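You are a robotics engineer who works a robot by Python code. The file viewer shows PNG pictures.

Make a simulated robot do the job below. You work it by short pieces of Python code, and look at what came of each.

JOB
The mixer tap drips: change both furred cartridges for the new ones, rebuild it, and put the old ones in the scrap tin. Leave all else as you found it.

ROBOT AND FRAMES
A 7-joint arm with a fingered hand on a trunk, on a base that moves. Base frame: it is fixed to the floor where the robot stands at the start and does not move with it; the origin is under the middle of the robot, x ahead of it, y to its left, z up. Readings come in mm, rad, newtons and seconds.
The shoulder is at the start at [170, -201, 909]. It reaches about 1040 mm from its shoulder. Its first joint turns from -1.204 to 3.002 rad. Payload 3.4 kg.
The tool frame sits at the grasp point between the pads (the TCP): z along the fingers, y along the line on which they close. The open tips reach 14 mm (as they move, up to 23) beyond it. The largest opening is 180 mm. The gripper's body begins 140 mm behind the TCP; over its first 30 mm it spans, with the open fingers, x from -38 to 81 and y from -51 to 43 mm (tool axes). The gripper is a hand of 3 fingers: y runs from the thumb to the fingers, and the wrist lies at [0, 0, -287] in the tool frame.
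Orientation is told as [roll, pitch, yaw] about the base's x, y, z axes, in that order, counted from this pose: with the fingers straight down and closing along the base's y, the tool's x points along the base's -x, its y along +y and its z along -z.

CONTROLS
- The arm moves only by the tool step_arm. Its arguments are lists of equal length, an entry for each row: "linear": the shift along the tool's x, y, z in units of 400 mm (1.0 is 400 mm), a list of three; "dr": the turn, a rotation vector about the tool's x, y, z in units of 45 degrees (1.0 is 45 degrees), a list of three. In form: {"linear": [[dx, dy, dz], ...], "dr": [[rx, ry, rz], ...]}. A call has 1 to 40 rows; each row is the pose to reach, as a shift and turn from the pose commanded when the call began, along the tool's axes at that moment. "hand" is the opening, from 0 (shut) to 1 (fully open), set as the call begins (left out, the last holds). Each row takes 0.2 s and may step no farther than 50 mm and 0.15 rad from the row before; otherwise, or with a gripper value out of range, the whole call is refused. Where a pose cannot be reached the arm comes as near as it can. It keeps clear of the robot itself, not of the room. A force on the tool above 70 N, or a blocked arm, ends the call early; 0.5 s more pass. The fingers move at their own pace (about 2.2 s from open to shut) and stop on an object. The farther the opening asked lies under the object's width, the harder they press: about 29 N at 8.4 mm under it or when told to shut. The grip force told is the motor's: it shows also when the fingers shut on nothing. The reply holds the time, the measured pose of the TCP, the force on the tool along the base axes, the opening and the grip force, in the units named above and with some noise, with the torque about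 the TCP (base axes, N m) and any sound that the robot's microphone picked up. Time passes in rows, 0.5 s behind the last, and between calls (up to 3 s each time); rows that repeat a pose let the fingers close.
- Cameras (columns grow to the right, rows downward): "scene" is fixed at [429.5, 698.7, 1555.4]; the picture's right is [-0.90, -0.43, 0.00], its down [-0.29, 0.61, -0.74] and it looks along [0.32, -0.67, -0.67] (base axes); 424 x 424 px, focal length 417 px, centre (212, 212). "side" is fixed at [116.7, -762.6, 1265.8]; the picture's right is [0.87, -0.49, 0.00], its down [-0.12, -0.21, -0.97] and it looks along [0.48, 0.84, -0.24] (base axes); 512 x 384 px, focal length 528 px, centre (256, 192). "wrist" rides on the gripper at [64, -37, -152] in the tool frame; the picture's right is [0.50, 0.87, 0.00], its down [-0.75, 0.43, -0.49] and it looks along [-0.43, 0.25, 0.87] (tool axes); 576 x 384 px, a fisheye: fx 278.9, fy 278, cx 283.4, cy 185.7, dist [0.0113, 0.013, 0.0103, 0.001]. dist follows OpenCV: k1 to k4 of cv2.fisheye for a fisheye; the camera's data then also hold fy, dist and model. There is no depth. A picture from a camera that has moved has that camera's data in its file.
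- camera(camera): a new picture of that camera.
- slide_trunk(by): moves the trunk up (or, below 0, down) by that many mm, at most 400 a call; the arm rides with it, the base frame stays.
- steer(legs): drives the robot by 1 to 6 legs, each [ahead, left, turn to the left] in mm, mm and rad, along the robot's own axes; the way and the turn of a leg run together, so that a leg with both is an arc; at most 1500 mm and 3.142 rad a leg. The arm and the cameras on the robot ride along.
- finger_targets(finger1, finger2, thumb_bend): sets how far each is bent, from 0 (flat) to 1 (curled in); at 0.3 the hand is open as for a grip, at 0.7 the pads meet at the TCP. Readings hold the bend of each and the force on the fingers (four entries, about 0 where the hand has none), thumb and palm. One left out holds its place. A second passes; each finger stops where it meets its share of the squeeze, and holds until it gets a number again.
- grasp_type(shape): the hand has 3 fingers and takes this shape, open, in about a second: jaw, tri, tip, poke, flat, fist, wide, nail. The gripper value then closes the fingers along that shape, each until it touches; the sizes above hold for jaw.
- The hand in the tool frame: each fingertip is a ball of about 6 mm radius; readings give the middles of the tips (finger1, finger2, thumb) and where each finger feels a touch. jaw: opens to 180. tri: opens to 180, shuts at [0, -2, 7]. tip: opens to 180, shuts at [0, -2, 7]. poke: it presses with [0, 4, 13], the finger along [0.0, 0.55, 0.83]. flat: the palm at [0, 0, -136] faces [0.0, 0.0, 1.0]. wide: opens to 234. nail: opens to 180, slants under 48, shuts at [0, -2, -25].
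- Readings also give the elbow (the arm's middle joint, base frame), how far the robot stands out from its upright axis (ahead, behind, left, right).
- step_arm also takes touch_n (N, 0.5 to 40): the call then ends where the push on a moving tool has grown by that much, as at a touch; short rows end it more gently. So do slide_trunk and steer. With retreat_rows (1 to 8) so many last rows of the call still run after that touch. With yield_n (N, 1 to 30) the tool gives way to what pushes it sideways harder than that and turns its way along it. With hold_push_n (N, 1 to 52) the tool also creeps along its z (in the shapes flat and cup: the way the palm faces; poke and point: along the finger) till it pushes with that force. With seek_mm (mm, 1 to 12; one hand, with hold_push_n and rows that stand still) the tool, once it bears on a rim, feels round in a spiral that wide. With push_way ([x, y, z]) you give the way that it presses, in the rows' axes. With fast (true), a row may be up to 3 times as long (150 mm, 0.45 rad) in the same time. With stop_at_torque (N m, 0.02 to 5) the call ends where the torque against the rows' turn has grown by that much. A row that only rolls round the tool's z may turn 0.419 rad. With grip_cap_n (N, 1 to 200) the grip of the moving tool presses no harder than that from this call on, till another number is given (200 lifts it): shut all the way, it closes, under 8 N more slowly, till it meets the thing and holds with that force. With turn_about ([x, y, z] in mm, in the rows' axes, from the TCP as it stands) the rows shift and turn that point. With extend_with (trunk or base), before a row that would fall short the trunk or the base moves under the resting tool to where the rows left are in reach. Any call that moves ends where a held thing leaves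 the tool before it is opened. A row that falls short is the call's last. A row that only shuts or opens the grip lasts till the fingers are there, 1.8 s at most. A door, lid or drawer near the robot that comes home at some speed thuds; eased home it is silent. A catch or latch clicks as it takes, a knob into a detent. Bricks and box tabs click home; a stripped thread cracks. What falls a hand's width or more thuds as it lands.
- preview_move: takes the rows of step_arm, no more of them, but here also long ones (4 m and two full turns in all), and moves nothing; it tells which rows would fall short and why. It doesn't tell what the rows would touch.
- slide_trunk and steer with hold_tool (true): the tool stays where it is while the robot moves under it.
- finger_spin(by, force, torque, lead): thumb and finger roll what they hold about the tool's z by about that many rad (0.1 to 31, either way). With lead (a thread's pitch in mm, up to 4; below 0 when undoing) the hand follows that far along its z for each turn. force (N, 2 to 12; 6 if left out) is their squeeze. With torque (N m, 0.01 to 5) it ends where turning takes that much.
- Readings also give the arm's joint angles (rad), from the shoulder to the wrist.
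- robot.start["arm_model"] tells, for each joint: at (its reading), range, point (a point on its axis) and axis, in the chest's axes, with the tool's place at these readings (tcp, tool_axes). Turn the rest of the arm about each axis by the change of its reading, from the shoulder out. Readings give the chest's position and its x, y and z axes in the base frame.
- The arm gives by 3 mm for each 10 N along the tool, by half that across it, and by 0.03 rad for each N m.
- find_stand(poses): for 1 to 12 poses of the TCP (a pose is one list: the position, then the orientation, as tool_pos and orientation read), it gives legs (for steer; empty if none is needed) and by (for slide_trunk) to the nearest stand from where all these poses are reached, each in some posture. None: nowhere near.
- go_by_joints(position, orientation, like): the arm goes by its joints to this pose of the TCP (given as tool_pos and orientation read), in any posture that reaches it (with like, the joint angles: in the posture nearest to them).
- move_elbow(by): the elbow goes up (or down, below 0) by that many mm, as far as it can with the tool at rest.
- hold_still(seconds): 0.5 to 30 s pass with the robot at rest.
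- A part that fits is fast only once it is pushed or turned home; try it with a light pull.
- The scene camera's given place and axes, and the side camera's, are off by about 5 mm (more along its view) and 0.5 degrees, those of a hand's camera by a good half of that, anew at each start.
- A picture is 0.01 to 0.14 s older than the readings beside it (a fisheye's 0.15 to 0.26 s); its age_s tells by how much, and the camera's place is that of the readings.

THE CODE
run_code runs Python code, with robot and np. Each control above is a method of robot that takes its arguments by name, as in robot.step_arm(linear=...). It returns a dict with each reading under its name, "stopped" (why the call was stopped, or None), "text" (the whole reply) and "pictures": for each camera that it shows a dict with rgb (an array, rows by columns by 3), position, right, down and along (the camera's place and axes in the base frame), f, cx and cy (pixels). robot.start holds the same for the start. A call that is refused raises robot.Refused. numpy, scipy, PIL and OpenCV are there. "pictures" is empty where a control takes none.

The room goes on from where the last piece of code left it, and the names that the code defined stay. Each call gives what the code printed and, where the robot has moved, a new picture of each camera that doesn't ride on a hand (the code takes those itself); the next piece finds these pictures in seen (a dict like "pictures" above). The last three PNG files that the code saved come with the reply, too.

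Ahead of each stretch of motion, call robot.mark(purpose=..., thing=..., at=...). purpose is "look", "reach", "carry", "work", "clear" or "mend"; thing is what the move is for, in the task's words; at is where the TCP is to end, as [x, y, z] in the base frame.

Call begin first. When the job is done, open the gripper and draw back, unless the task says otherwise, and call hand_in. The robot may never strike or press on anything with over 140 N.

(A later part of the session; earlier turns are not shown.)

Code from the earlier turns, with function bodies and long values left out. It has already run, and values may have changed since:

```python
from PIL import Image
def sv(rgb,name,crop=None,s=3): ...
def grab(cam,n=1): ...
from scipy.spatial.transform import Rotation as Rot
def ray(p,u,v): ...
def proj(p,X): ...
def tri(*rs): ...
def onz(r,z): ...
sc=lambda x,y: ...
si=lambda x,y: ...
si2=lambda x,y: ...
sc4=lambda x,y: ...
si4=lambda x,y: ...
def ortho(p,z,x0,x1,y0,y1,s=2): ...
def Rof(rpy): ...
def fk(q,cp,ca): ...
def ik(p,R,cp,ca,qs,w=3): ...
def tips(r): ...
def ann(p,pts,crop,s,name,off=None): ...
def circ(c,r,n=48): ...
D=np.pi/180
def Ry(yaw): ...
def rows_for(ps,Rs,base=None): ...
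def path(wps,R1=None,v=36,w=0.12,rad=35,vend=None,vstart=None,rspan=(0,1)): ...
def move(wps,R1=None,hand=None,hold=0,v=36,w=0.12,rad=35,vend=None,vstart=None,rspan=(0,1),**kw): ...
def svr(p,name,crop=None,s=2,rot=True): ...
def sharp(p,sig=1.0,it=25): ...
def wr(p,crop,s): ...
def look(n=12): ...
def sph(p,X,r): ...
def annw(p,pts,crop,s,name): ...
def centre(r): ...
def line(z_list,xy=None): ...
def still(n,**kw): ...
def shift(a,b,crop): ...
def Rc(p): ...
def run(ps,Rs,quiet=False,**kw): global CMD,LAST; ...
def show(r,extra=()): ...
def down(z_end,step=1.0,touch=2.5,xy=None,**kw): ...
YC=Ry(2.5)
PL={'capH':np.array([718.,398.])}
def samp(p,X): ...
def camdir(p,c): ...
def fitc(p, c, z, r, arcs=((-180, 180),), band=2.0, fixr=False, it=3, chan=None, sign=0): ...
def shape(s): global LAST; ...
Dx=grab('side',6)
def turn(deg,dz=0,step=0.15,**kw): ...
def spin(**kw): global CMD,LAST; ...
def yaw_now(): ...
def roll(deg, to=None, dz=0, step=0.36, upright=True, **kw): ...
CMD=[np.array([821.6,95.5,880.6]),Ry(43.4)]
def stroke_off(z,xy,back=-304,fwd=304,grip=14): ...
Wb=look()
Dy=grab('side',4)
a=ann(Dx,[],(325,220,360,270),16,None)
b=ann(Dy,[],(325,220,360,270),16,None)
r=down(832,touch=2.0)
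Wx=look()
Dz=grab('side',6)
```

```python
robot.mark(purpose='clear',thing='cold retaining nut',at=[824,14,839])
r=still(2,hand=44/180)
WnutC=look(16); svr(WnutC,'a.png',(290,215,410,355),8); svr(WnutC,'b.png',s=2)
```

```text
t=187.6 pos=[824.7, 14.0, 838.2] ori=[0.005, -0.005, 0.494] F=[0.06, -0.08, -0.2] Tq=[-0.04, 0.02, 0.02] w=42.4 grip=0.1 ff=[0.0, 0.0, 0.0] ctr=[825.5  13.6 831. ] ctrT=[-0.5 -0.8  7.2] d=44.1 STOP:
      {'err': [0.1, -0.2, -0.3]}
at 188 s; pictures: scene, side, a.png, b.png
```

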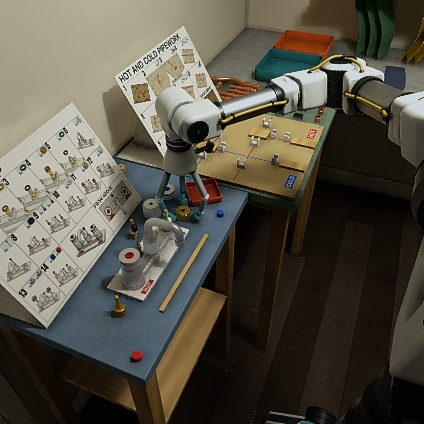

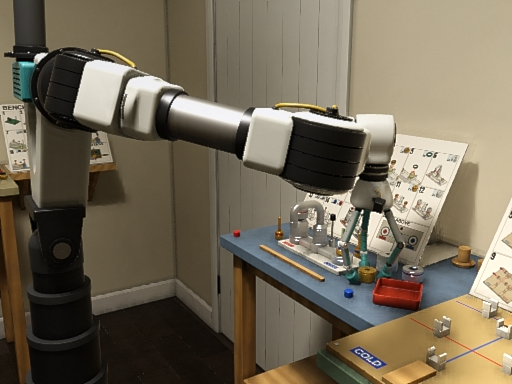

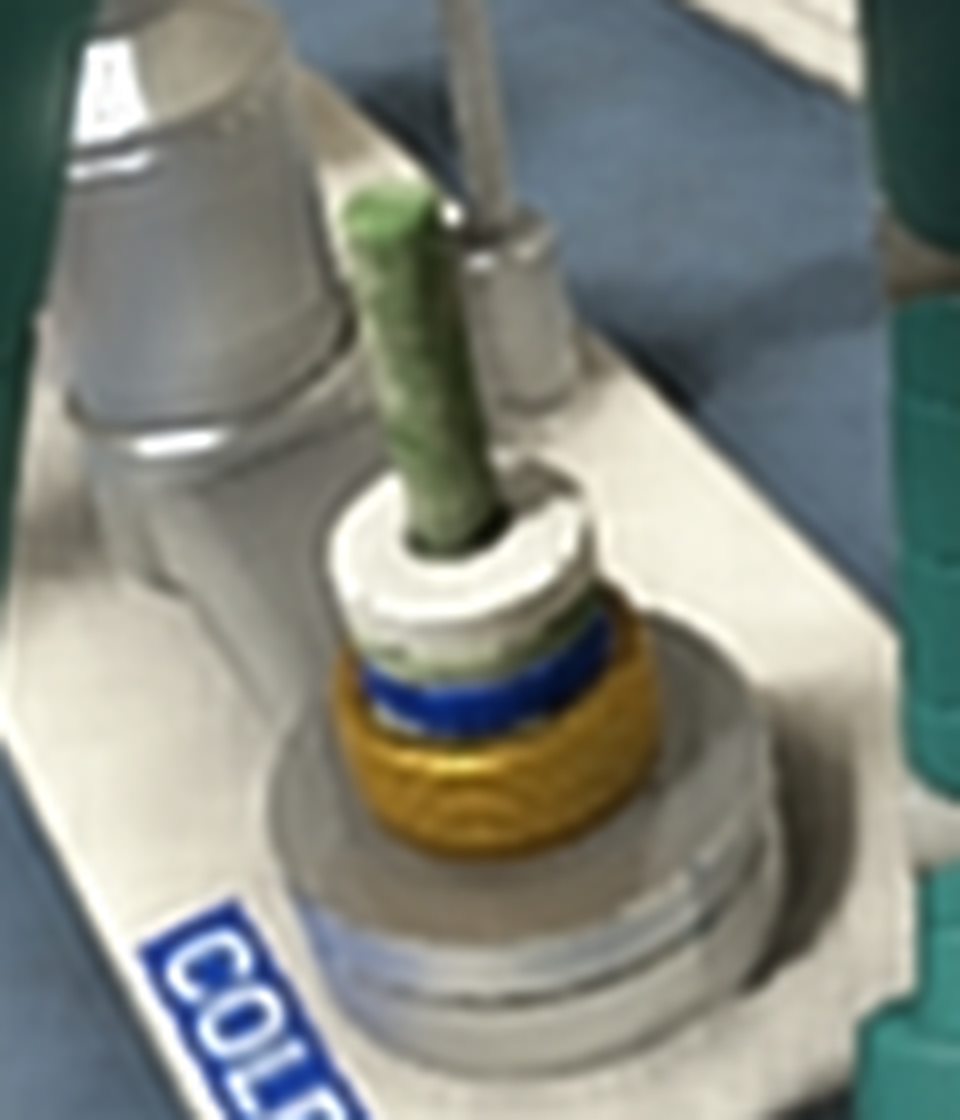

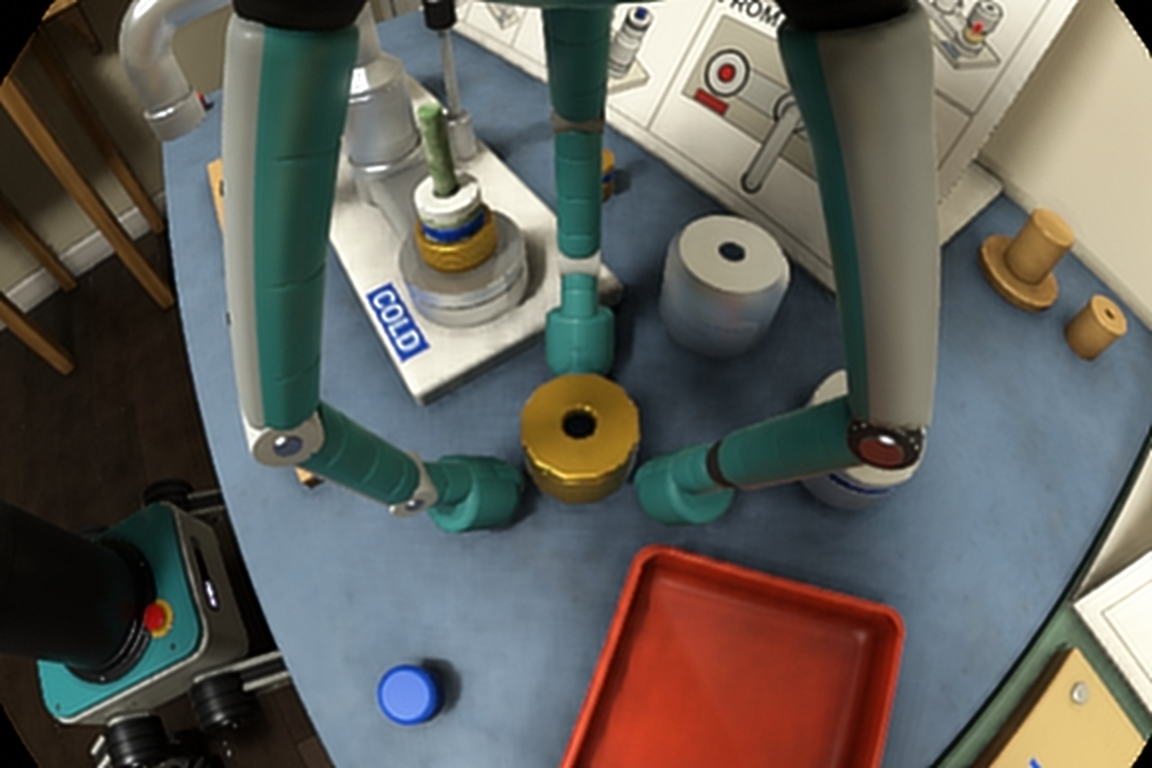

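```python
BIAS=np.array([-2.4,0,0])
RCT=Rot.from_euler('ZXY',[60.0,-29.45,0],degrees=True).as_matrix()
def cal(p):
    o=dict(p); Rt=Rc(p)@RCT.T; o['position']=p['position']+Rt@BIAS; return o
AXC=np.array([821.9,95.3])
def on_cyl(r_,ax,rad,near=True):
    o,d=r_; oo=o[:2]-ax; a=d[:2]@d[:2]; b=2*oo@d[:2]; c_=oo@oo-rad**2; disc=b*b-4*a*c_
    t=(-b-(1 if near else -1)*np.sqrt(max(disc,0)))/(2*a); return (o+t*d).round(1)
p=cal(WnutC); c=wr(p,(290,215,410,355),8)
print('stem top',on_cyl(c(388,213),AXC,0))
print('washer top near',on_cyl(c(450,622),AXC,11),'washer bottom near',on_cyl(c(455,660),AXC,11),'band top',on_cyl(c(460,690),AXC,11),'boss top',on_cyl(c(470,768),AXC,14.3),'boss bot',on_cyl(c(485,857),AXC,14.3),'flange',on_cyl(c(510,945),AXC,23))
C=lambda z,r: circ([*AXC,z],r)
annw(p,[C(910,3.5),C(877,11),C(872,11),C(861,14.3),C(849,14.3),C(849,23),C(832,23)],(290,215,410,355),8,'a.png')
```

```text
stem top [822.9  95.  908.3]
washer top near [818.   85.  877.6] washer bottom near [817.7  85.2 873.7] band top [817.5  85.2 870.4] boss top [816.   82.3 864.7] boss bot [815.3  82.6 854.1] flange [813.4  73.9 852.3]
at 188 s; pictures: a.png
```

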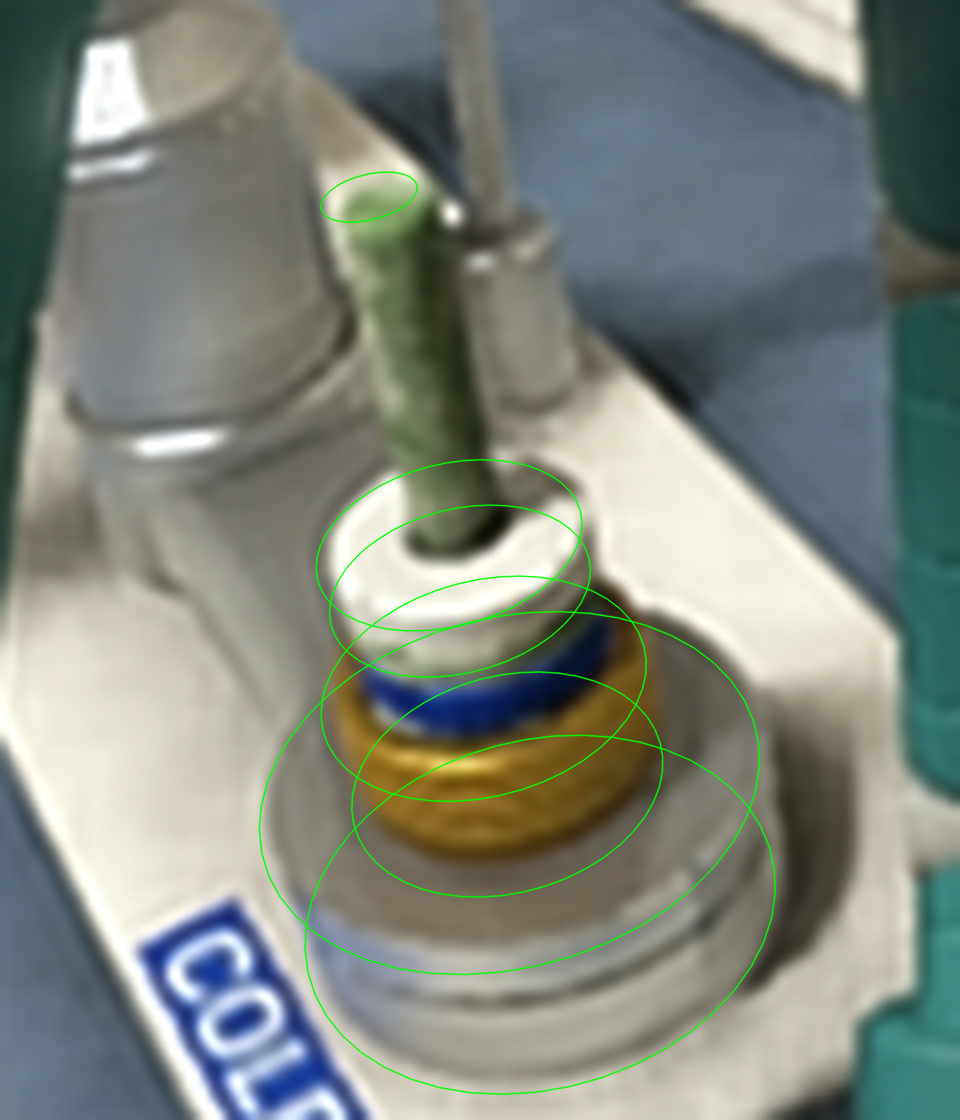

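```python
COLD=np.array([823.2,95.2])
robot.mark(purpose='reach',thing='cold washer',at=[*COLD,884.3])
p=CMD[0]
r=move([[p[0],p[1],925],[*COLD,955],[*COLD,915],[*COLD,885]],YC,hand=32/180,v=30,rad=35,vend=3,vstart=8,rspan=(0.15,0.7))
W30=look(); svr(W30,'a.png',(220,110,350,230),8)
p=cal(W30)
print('washer',fitc(p,AXC,877.3,10.6,((-110,-30),(30,110)),band=1.5),'stem',fitc(p,AXC,909.5,3.4,((-90,90),),band=1.5))
```

```text
t=190.2 pos=[821.1, 94.7, 883.9] ori=[0.001, -0.005, 0.052] F=[0.7, 0.2, -0.1] Tq=[-0.03, -0.01, 0.02] w=31.8 grip=0.1 ff=[0.0, 0.1, 0.0] ctr=[821.3  93.9 876.4] ctrT=[-0.1 -0.8  7.5] d=32.0 STOP:
      {'err': [-2.1, -0.5, -1.1]}
washer (array([822.47,  95.19]), 10.73, 0.1, 39) stem (array([821.57,  94.62]), 3.78, 0.01, 45)
at 190 s; pictures: scene, side, a.png
```

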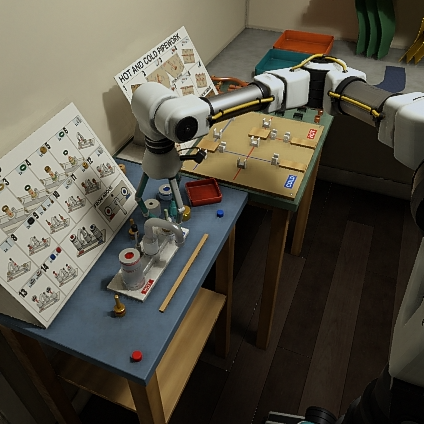

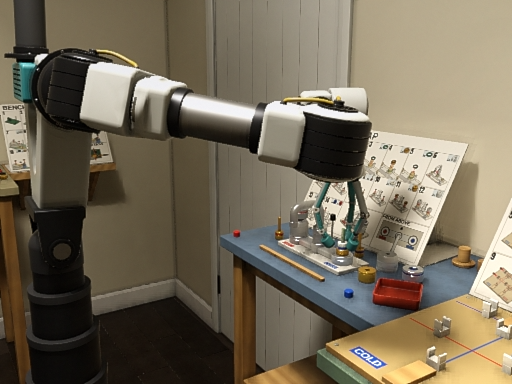

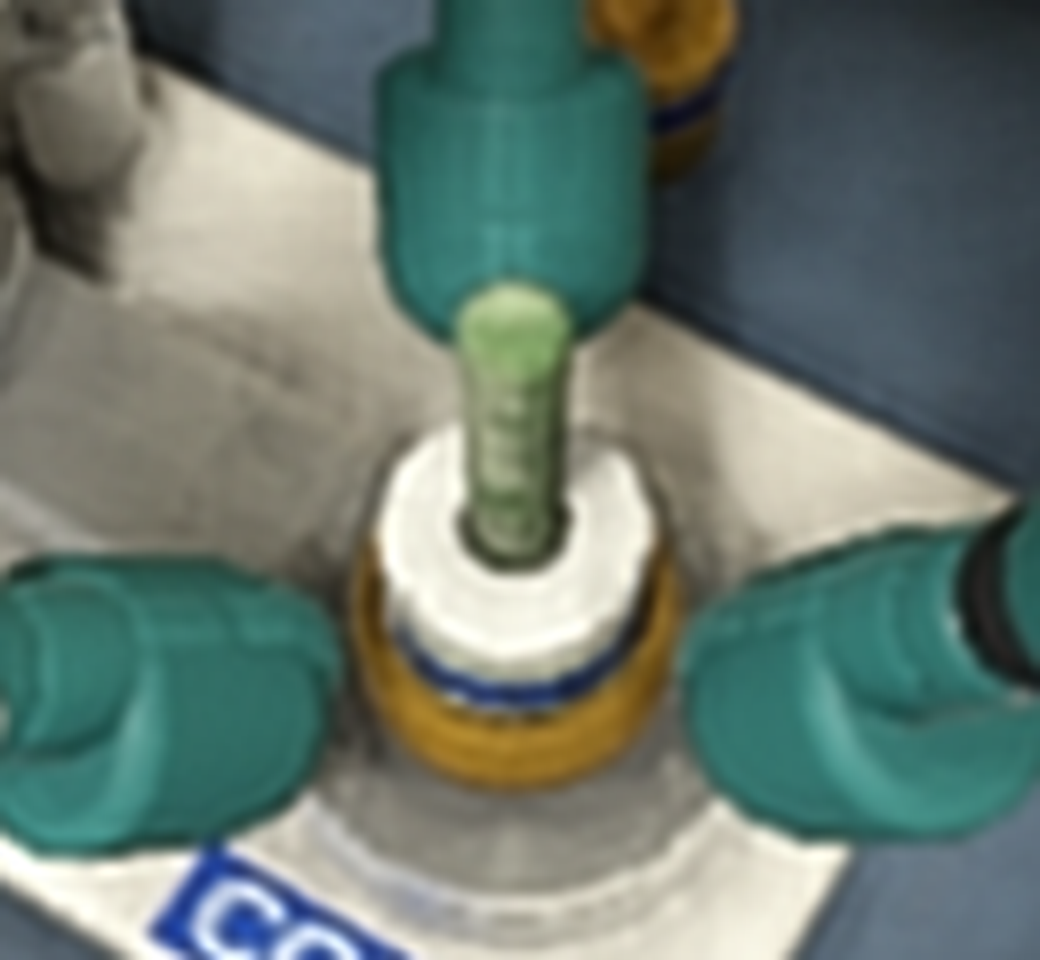

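```python
CMD[0][2]+=0.5
r=still(6,hand=0,grip_cap_n=6); print(r['fingertips'])
W31=look(); svr(W31,'a.png',(220,110,350,230),6)
robot.mark(purpose='work',thing='lift the cold washer off the spindle',at=[*COLD,897])
z=CMD[0][2]; r=run(line([z+1.5,z+3,z+5,z+8,z+12]),[CMD[1]]*5,hand=0,touch_n=10)
W32=look(); svr(W32,'b.png',(220,110,350,230),6)
Dy=grab('side',4); ann(Dy,[],(320,215,370,270),14,'c.png')
```

```text
t=191.9 pos=[821.1, 94.8, 883.9] ori=[0.001, -0.005, 0.052] F=[0.47, 0.12, 0.1] Tq=[0.04, -0.05, -0.01] w=18.8 grip=3.8 ff=[3.3, 4.8, 4.2] ctr=[821.3  94.9 876.9] ctrT=[-0.1  0.1  7. ] d=17.8 STOP:
      {'touch': [[9.1, 6.5, 6.9], [-10.1, 4.7, 7.8], [1.1, -10.2, 6.6]], 'err': [-1.4, -0.2, -1.2]}
[[12.7, 7.7, 7.1], [-12.8, 8.0, 6.5], [0.2, -14.8, 7.3]]
t=193.6 pos=[822.8, 95.8, 897.9] ori=[0.001, -0.005, 0.052] F=[1.3, 0.2, 0.0] Tq=[-0.01, 0.03, -0.02] w=19.0 grip=3.9 ff=[3.8, 4.1, 4.2] ctr=[822.7  96.1 891.3] ctrT=[0.2 0.3 6.6] d=18.2 STOP:
      {'touch': [[10.2, 6.1, 6.7], [-8.7, 4.5, 7.1], [0.9, -9.6, 6.4]], 'err': [0.8, 0.9, 1.2]}
at 194 s; pictures: scene, side, a.png, b.png, c.png
```

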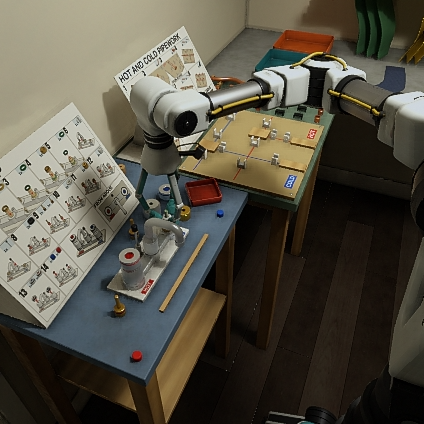

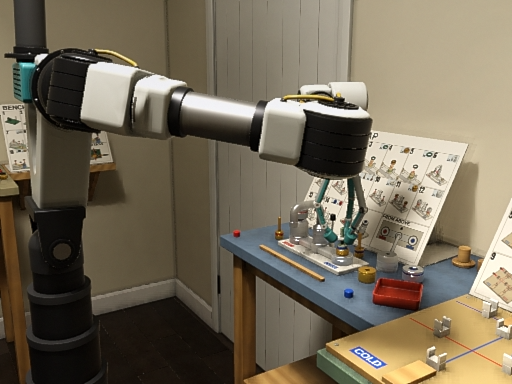

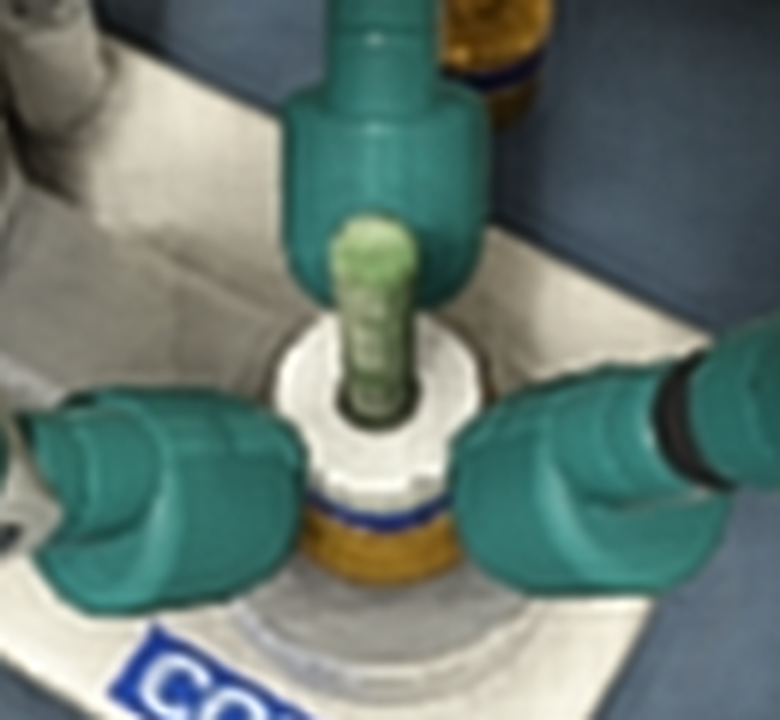

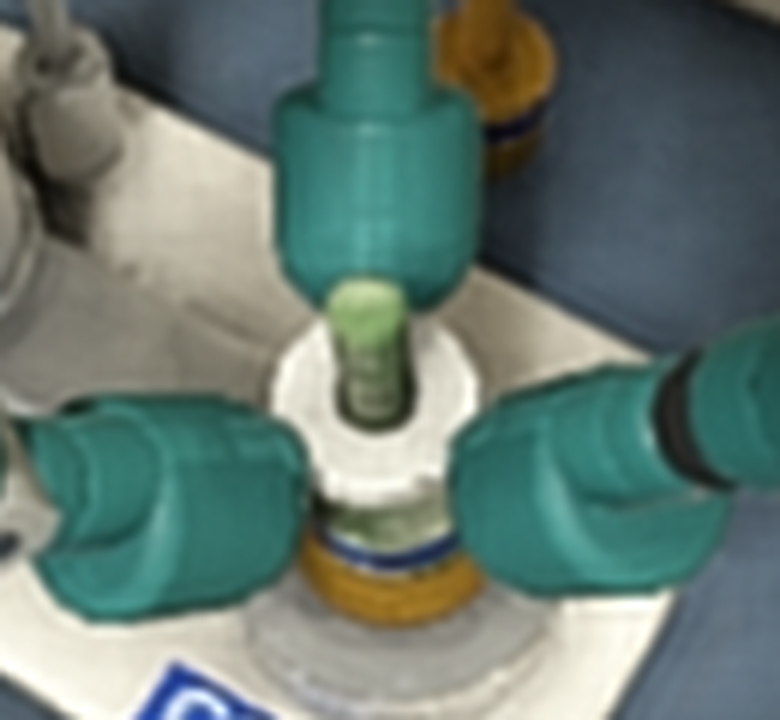

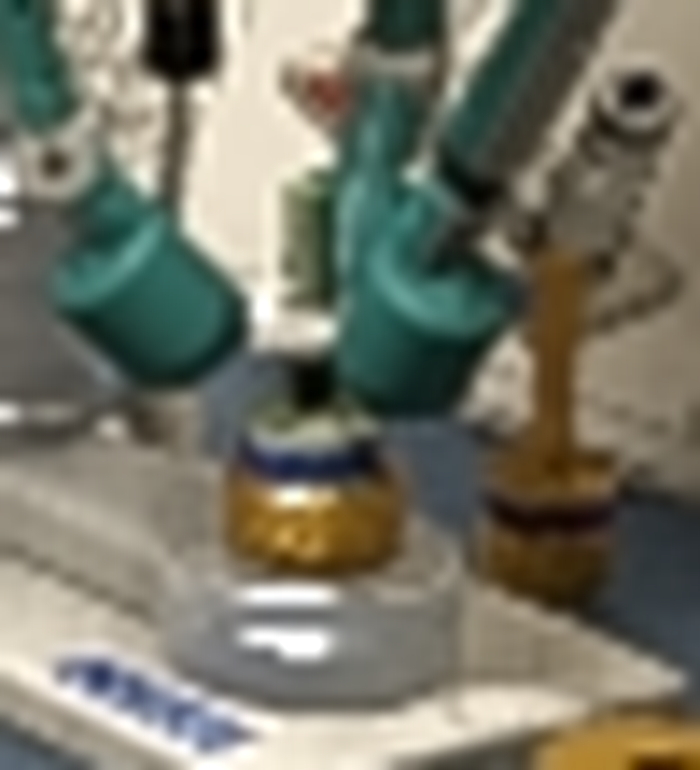

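```python
robot.mark(purpose='carry',thing='cold washer',at=[765,14,834.5])
p=CMD[0]
r=move([[p[0],p[1],948],[765,14,930],[765,14,841]],YC,v=22,rad=20,vend=5,vstart=6)
r=down(829,touch=1.8)
PL['wasC_cmd']=CMD[0].copy()
Wx=look(); svr(Wx,'a.png',(190,80,380,260),4)
```

```text
t=196.5 pos=[765.4, 12.3, 840.7] ori=[0.001, -0.005, 0.052] F=[0.6, 0.2, -0.3] Tq=[-0.01, -0.01, -0.01] w=18.9 grip=4.3 ff=[3.4, 4.5, 3.8] ctr=[765.   12.7 833.8] ctrT=[0.4 0.4 6.9] d=18.4 STOP:
      {'touch': [[9.2, 7.5, 6.6], [-10.4, 4.6, 7.3], [1.4, -10.4, 6.7]], 'err': [0.4, -1.7, -0.3]}
t=198.9 pos=[766.0, 13.0, 835.0] ori=[0.001, -0.005, 0.052] F=[-0.1, -0.7, 1.0] Tq=[0.0, 0.02, -0.01] w=18.3 grip=4.3 ff=[4.2, 5.8, 4.4] ctr=[765.4  13.2 827.8] ctrT=[0.6 0.3 7.2] d=18.1 STOP:stopped in row 9: the force on the tool changed by as much as was asked; the commanded pose now lies on the ro
      {'touch': [[10.3, 5.9, 7.0], [-10.6, 5.5, 7.9], [0.3, -10.9, 7.7]], 'err': [0.9, -0.4, 6.0]}
at 199 s; pictures: scene, side, a.png
```

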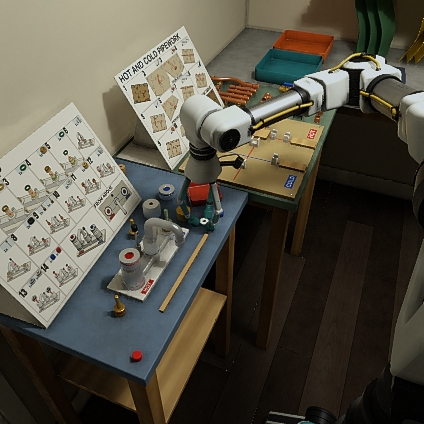

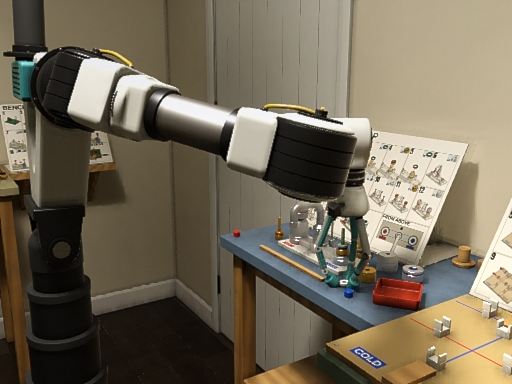

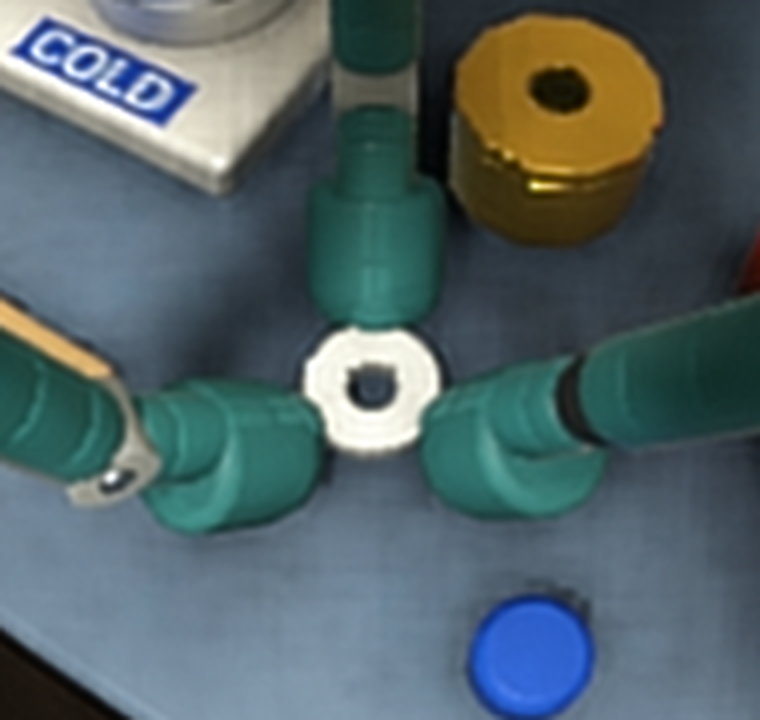

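```python
robot.mark(purpose='clear',thing='cold washer',at=[765,14,835])
r=still(2,hand=28/180)
WwasC=look(); svr(WwasC,'b.png',(220,110,350,230),5)
robot.mark(purpose='reach',thing='old cold cartridge',at=[*COLD,888.5])
p=CMD[0]
r=move([[p[0],p[1],925],[*COLD,955],[*COLD,915],[*COLD,889.5]],YC,hand=24/180,v=30,rad=30,vend=3,vstart=8)
W33=look(); svr(W33,'a.png',(220,110,350,230),7)
```

```text
t=200.2 pos=[765.0, 12.3, 834.0] ori=[0.001, -0.005, 0.052] F=[0.01, -0.26, 1.0] Tq=[-0.02, 0.02, -0.03] w=28.6 grip=0.2 ff=[0.3, 0.1, 0.0] ctr=[765.4  12.7 826.8] ctrT=[-0.4  0.4  7.2] d=29.3 STOP:
      {'err': [-0.1, -1.1, -0.7]}
t=202.9 pos=[823.9, 95.6, 889.2] ori=[0.001, -0.005, 0.052] F=[-0.8, 0.2, -0.6] Tq=[-0.01, -0.02, 0.01] w=24.2 grip=0.0 ff=[0.0, 0.1, 0.0] ctr=[824.1  95.7 882.5] ctrT=[-0.2  0.1  6.7] d=24.7 STOP:
      {'err': [0.7, 0.4, -0.3]}
at 203 s; pictures: scene, side, b.png, a.png
```

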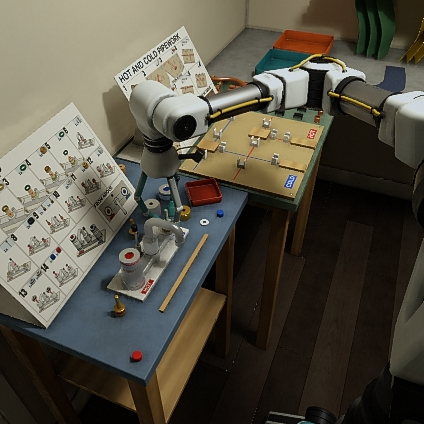

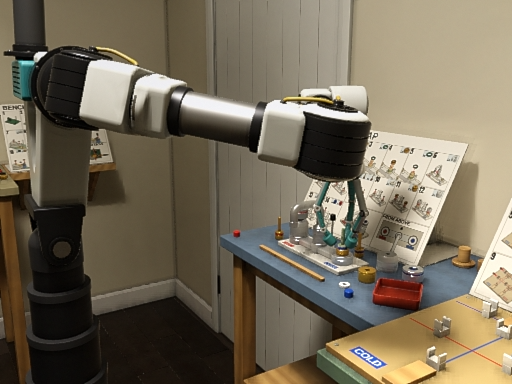

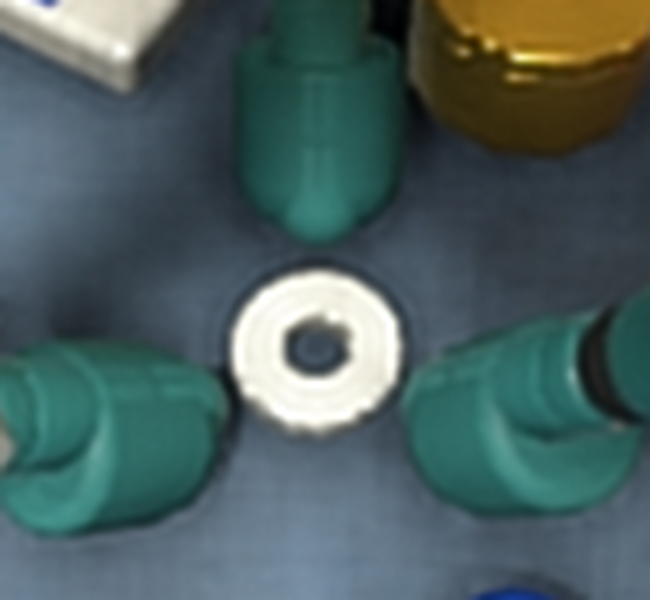

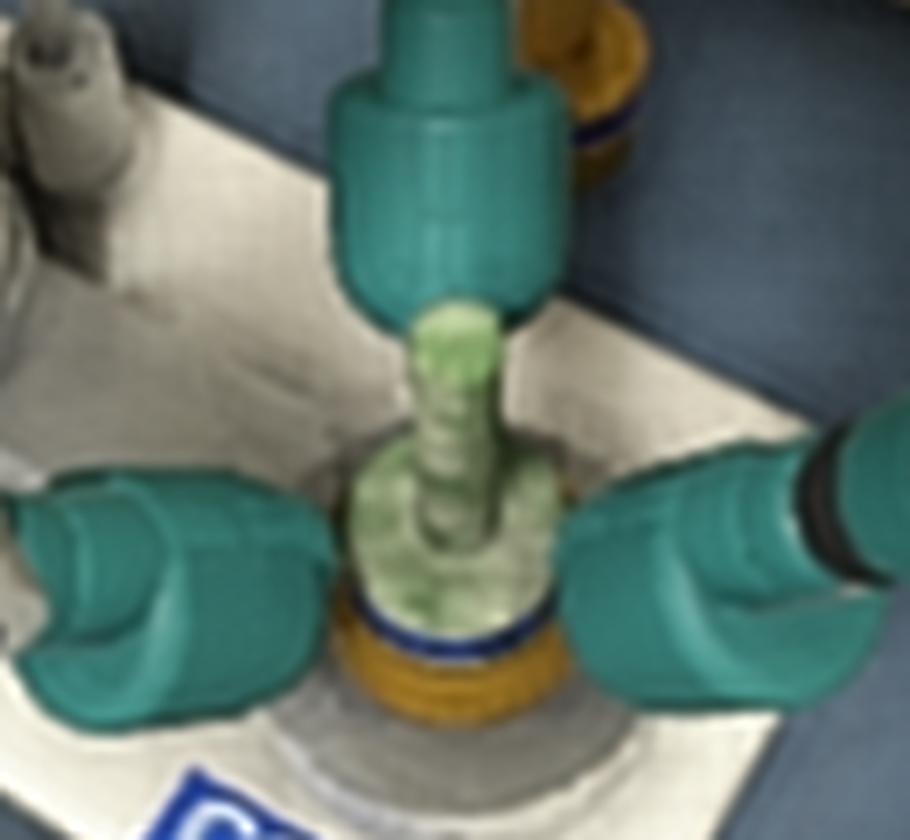

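```python
p=cal(W33); print('body',fitc(p,AXC,873.5,10.6,((-110,-30),(30,110),(140,220)),band=1.5),'stem',fitc(p,AXC,909.5,3.4,((-90,90),),band=1.5))
CMD[0][2]-=0.8
r=still(5,hand=0,grip_cap_n=15); print(r['fingertips'])
W34=look(); svr(W34,'a.png',(220,110,350,230),6)
robot.mark(purpose='work',thing='pull out the old cold cartridge',at=[*COLD,908])
z=CMD[0][2]; r=run(line([z+d for d in (1.5,3,4.5,6,8,11,15,20)]),[CMD[1]]*8,hand=0,touch_n=15)
W35=look(); svr(W35,'b.png',(220,110,350,230),6)
Dy=grab('side',4); ann(Dy,[],(320,215,370,270),14,'c.png')
```

```text
body (array([821.33,  95.28]), 10.49, 0.1, 42) stem (array([821.93,  94.98]), 3.78, 0.08, 44)
t=204.6 pos=[823.5, 96.1, 889.1] ori=[0.001, -0.005, 0.052] F=[0.19, -0.18, 0.41] Tq=[0.0, -0.01, -0.01] w=7.5 grip=10.5 ff=[7.4, 7.9, 9.2] ctr=[821.4  93.7 883. ] ctrT=[ 2.2 -2.3  6.1] d=4.3 STOP:
      {'touch': [[3.5, 0.8, 5.9], [-1.1, 0.5, 6.6], [1.6, -5.7, 6.2]], 'err': [0.1, 0.8, 0.5]}
[[6.2, 4.8, 6.4], [-3.5, 3.5, 5.8], [-0.3, -10.1, 6.0]]
t=206.9 pos=[825.2, 94.3, 906.6] ori=[0.001, -0.005, 0.052] F=[-1.1, 0.0, -0.2] Tq=[0.02, 0.05, -0.04] w=0.2 grip=0.1 ff=[0.0, 0.0, 0.0] ctr=[823.4  92.3 899.1] ctrT=[ 2.  -1.9  7.5] d=0.4 STOP:stopped in row 8: the held thing left the tool; the commanded pose is now the measured one
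      {'err': [1.7, -1.3, -2.2]}
at 207 s; pictures: scene, side, a.png, b.png, c.png
```

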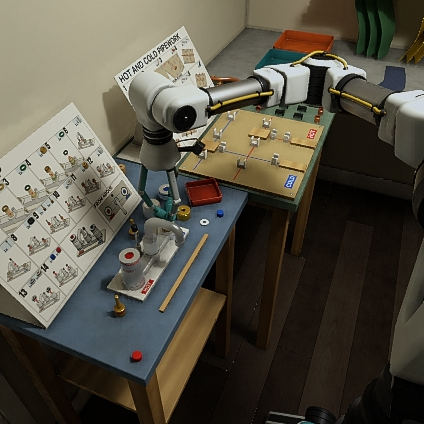

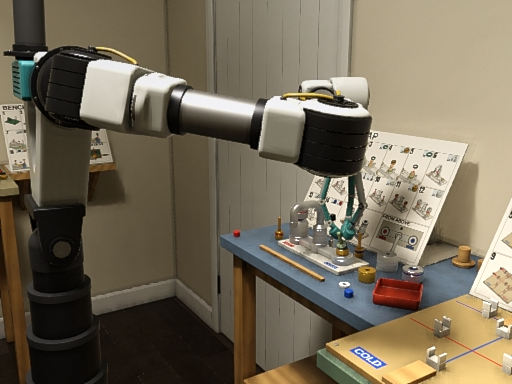

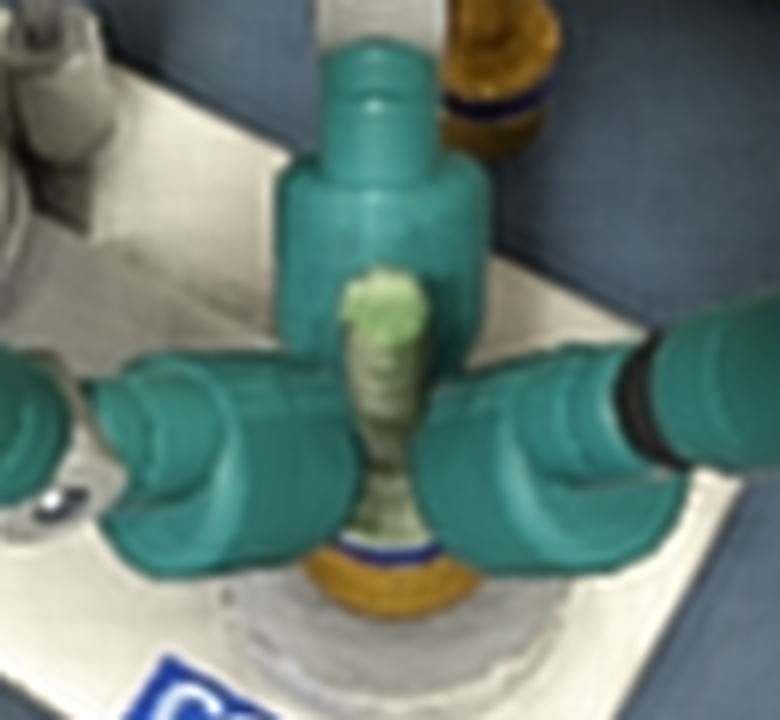

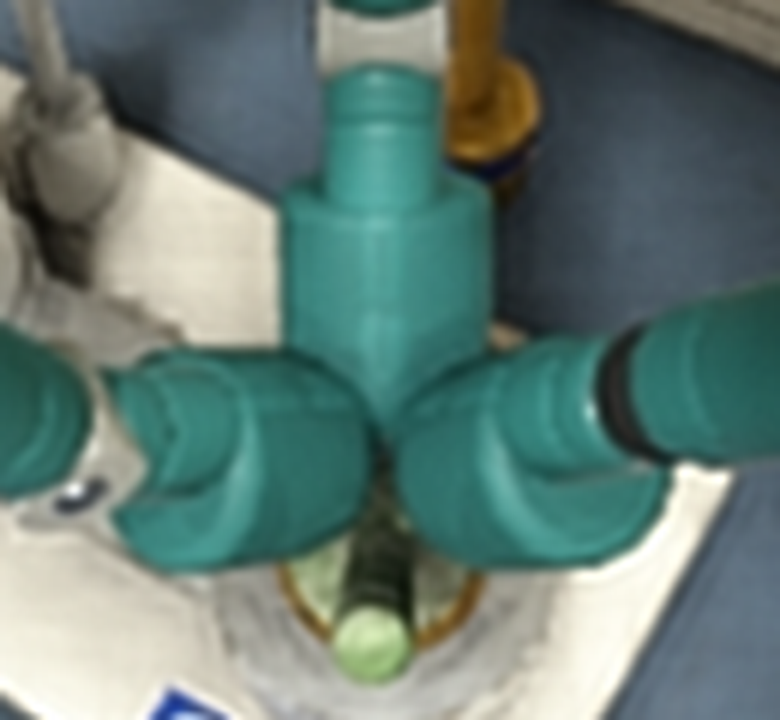

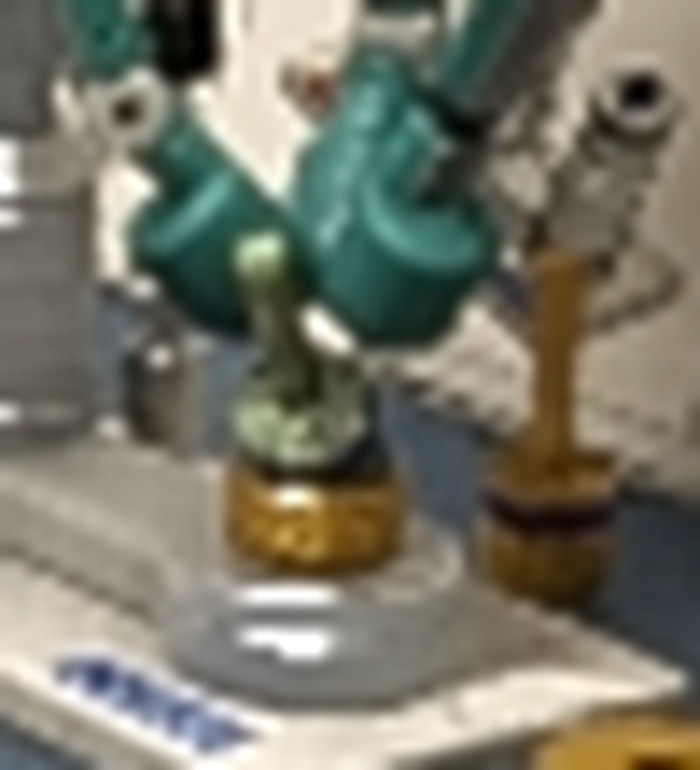

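```python
Sy=grab('scene',8); Dy=grab('side',8)
a=ann(Sy,[],(145,205,185,250),20,'a.png'); 
p=cal(W35)
svr(W35,'b.png',(255,105,320,175),14)
# offsets of the fixed cameras from known points
print('side pred stem top',proj(Dy,[*AXC,909.5]),'seen',(325+295/16,220+135/16))
print('side pred new cold top',proj(Dy,[898.5,134.8,880.5]),'seen',(260+897/9,185+433/9))
cw=wr(p,(220,110,350,230),6)
dS=np.array([325+295/16,220+135/16])-proj(Dy,[*AXC,909.5])
sd=lambda u,v: ray(Dy,u-dS[0],v-dS[1])
print('stem top',tri(cw(372,645),sd(320+260/14,215+255/14)))
ann(Dy,[],(330,225,356,260),28,'c.png')
```

```text
side pred stem top [342.47 231.2 ] seen (343.4375, 228.4375)
side pred new cold top [357.28 233.46] seen (359.6666666666667, 233.11111111111111)
stem top (array([797.34,  80.65, 906.85]), [0.1, 0.1])
at 207 s; pictures: a.png, b.png, c.png
```

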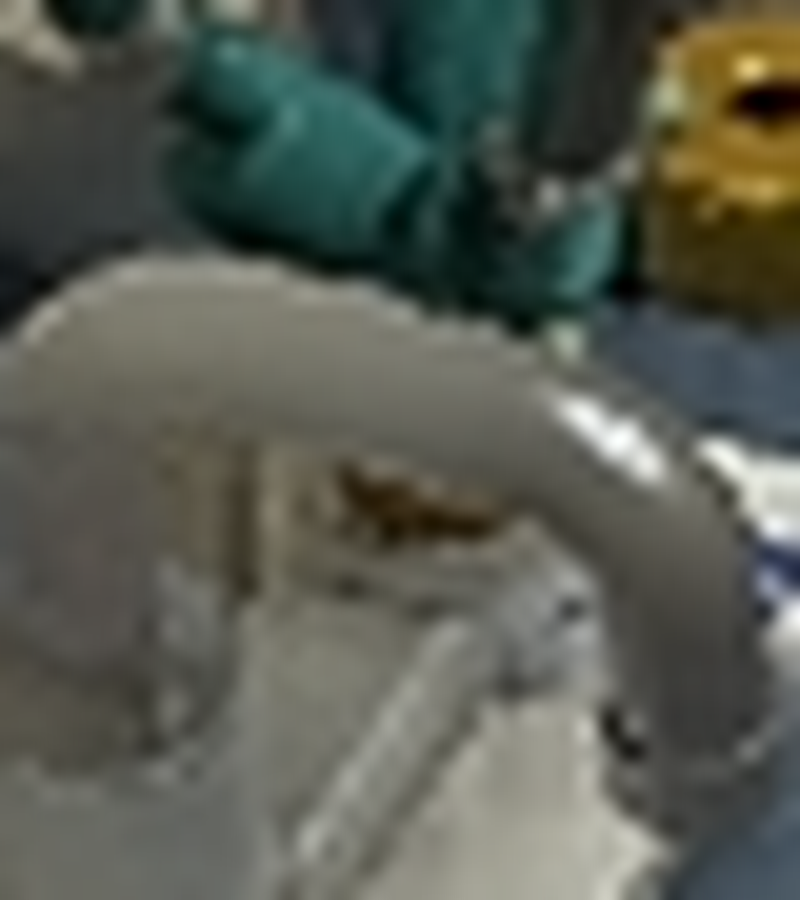

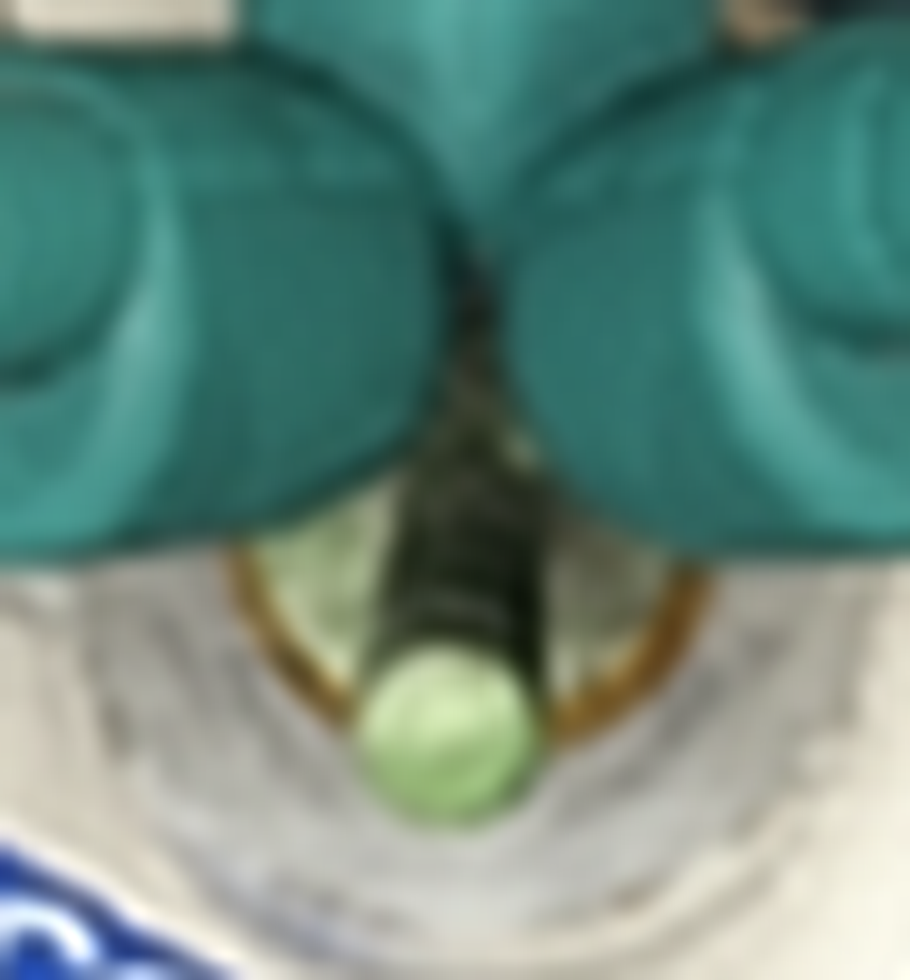

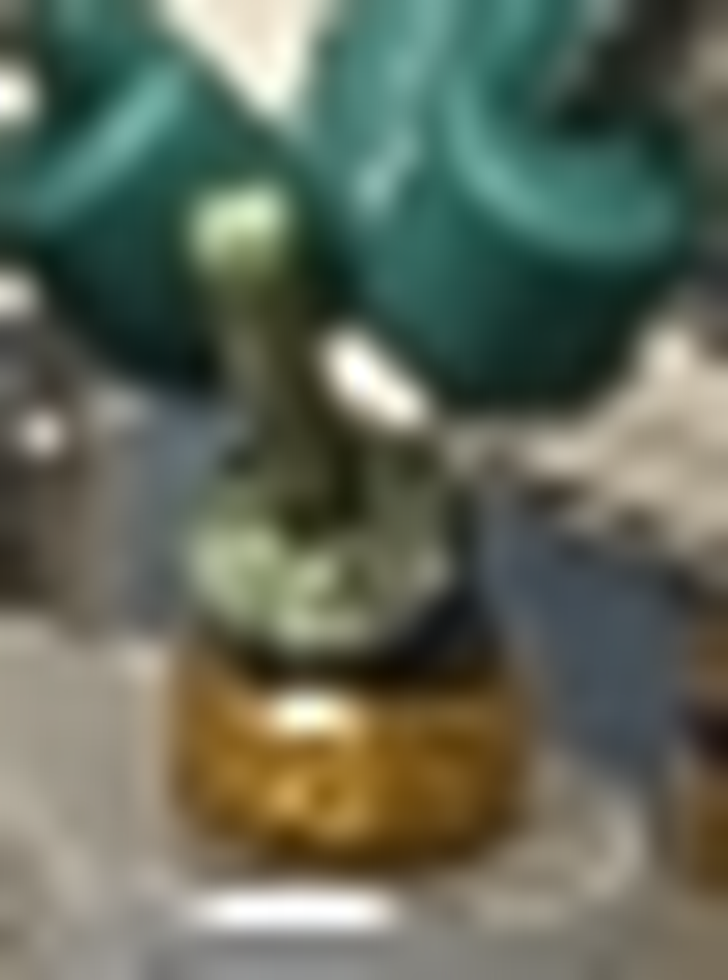

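```python
TOP=np.array([797.3,80.65,906.85]); e=np.r_[(TOP[:2]-AXC)/np.linalg.norm(TOP[:2]-AXC),0]
def circ3(c,n,r,k=48):
    a=np.cross(n,[0,0,1.]); a=a/np.linalg.norm(a) if np.linalg.norm(a)>1e-6 else np.array([1.,0,0]); b=np.cross(n,a); t=np.linspace(0,2*np.pi,k)[:,None]
    return c+r*(np.cos(t)*a+np.sin(t)*b)
Ds=dict(Dy); Ds['cx']=Dy['cx']+dS[0]; Ds['cy']=Dy['cy']+dS[1]
ims=[];ims2=[]
for th in (28,35,42):
    n=e*np.sin(th*D)+np.array([0,0,np.cos(th*D)]); sh=TOP-36.5*n; bot=sh-22*n
    print(th,sh,bot,proj(Ds,sh))
    cs=[circ3(TOP,n,3.5),circ3(sh,n,10.6),circ3(bot,n,10.6),circ([*AXC,864.5],14.3)]
    ims.append(ann(Ds,cs,(330,225,356,260),16,None)); ims2.append(ann(p,cs,(255,105,320,175),7,None)[::-1,::-1])
Image.fromarray(np.hstack(ims)).save('a.png'); Image.fromarray(np.hstack(ims2)).save('b.png')
```

```text
28 [812.02  89.42 874.62] [820.9  94.7 855.2] [340.93 245.17]
35 [815.29  91.36 876.95] [826.13  97.82 858.93] [341.6  243.64]
42 [818.28  93.15 879.73] [830.93 100.68 863.38] [342.22 241.96]
at 207 s; pictures: a.png, b.png
```

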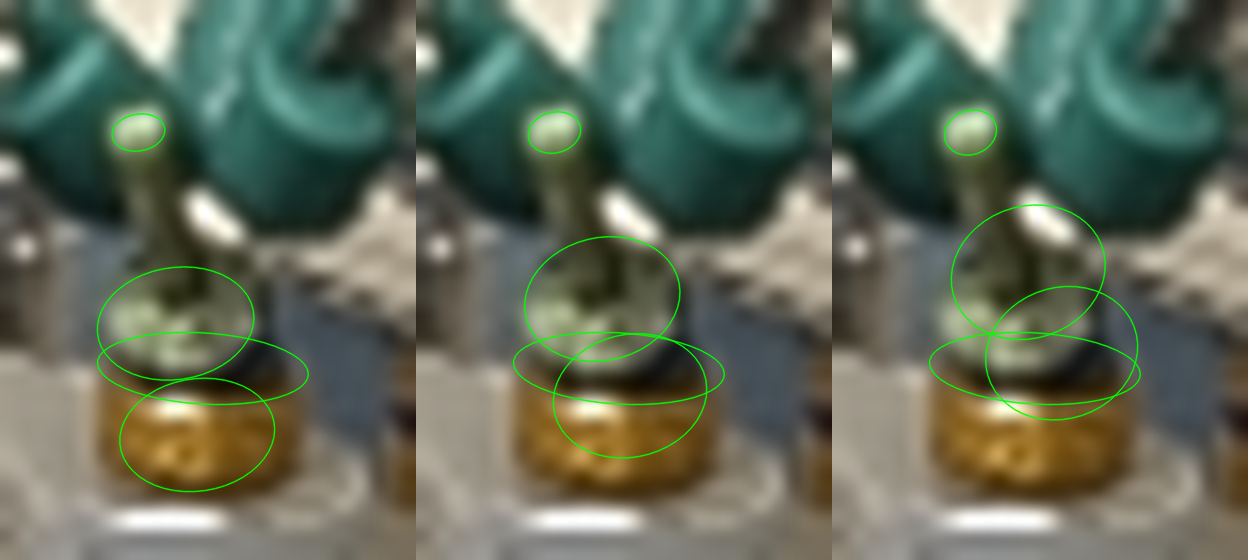

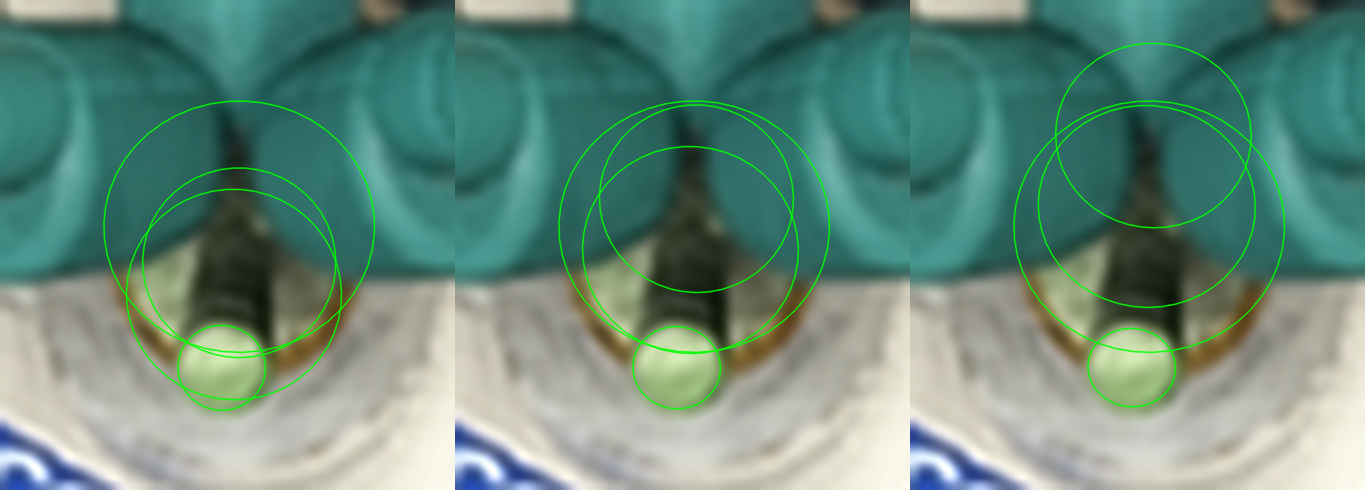

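```python
th=33.5; n=e*np.sin(th*D)+np.array([0,0,np.cos(th*D)]); sh=TOP-36.5*n
OFF=np.array([1.0,0,0])
Cb=sh-3.2*n+OFF
Rt=Rot.from_rotvec(np.cross([0,0,1],e)*th*D).as_matrix()@Ry(1.0)
tcp=Cb+7*n; print(tcp,Rt[:,2],n)
CMD[1]=YC
ps,Rs=path([tcp+7*n,tcp],Rt,v=6,w=0.08,rad=5,vend=1.5,vstart=2,rspan=(0,0.8))
ps=[CMD[0].copy()]*2+ps; Rs=[CMD[1]]*2+Rs
print(len(ps),robot.preview_move(**rows_for(ps,Rs))['text'])
robot.mark(purpose='mend',thing='old cold cartridge',at=tcp.round(1).tolist())
r=run(ps,Rs,hand=36/180,touch_n=4)
W36=look(); svr(W36,'a.png',(220,110,350,230),7)
Dy=grab('side',4); ann(Dy,[],(315,210,370,270),14,'c.png')
```

```text
[813.81  89.88 879.58] [ 0.47  0.28 -0.83] [-0.47 -0.28  0.83]
12 every row is in reach
fingertips at the last pose, as now bent (base frame): [[814.0, 95.0, 870.0], [821.0, 94.0, 874.0], [820.0, 84.0, 870.0]]
t=210.3 pos=[814.1, 90.4, 879.0] ori=[0.319, -0.503, -0.052] F=[0.0, 0.0, 0.6] Tq=[0.02, -0.01, -0.03] w=35.3 grip=0.1 ff=[0.0, 0.0, 0.1] ctr=[817.2  92.5 873.1] ctrT=[0.3 0.1 7. ] d=35.9 STOP:
      {'err': [0.3, 0.5, -0.6]}
at 210 s; pictures: scene, side, a.png, c.png
```

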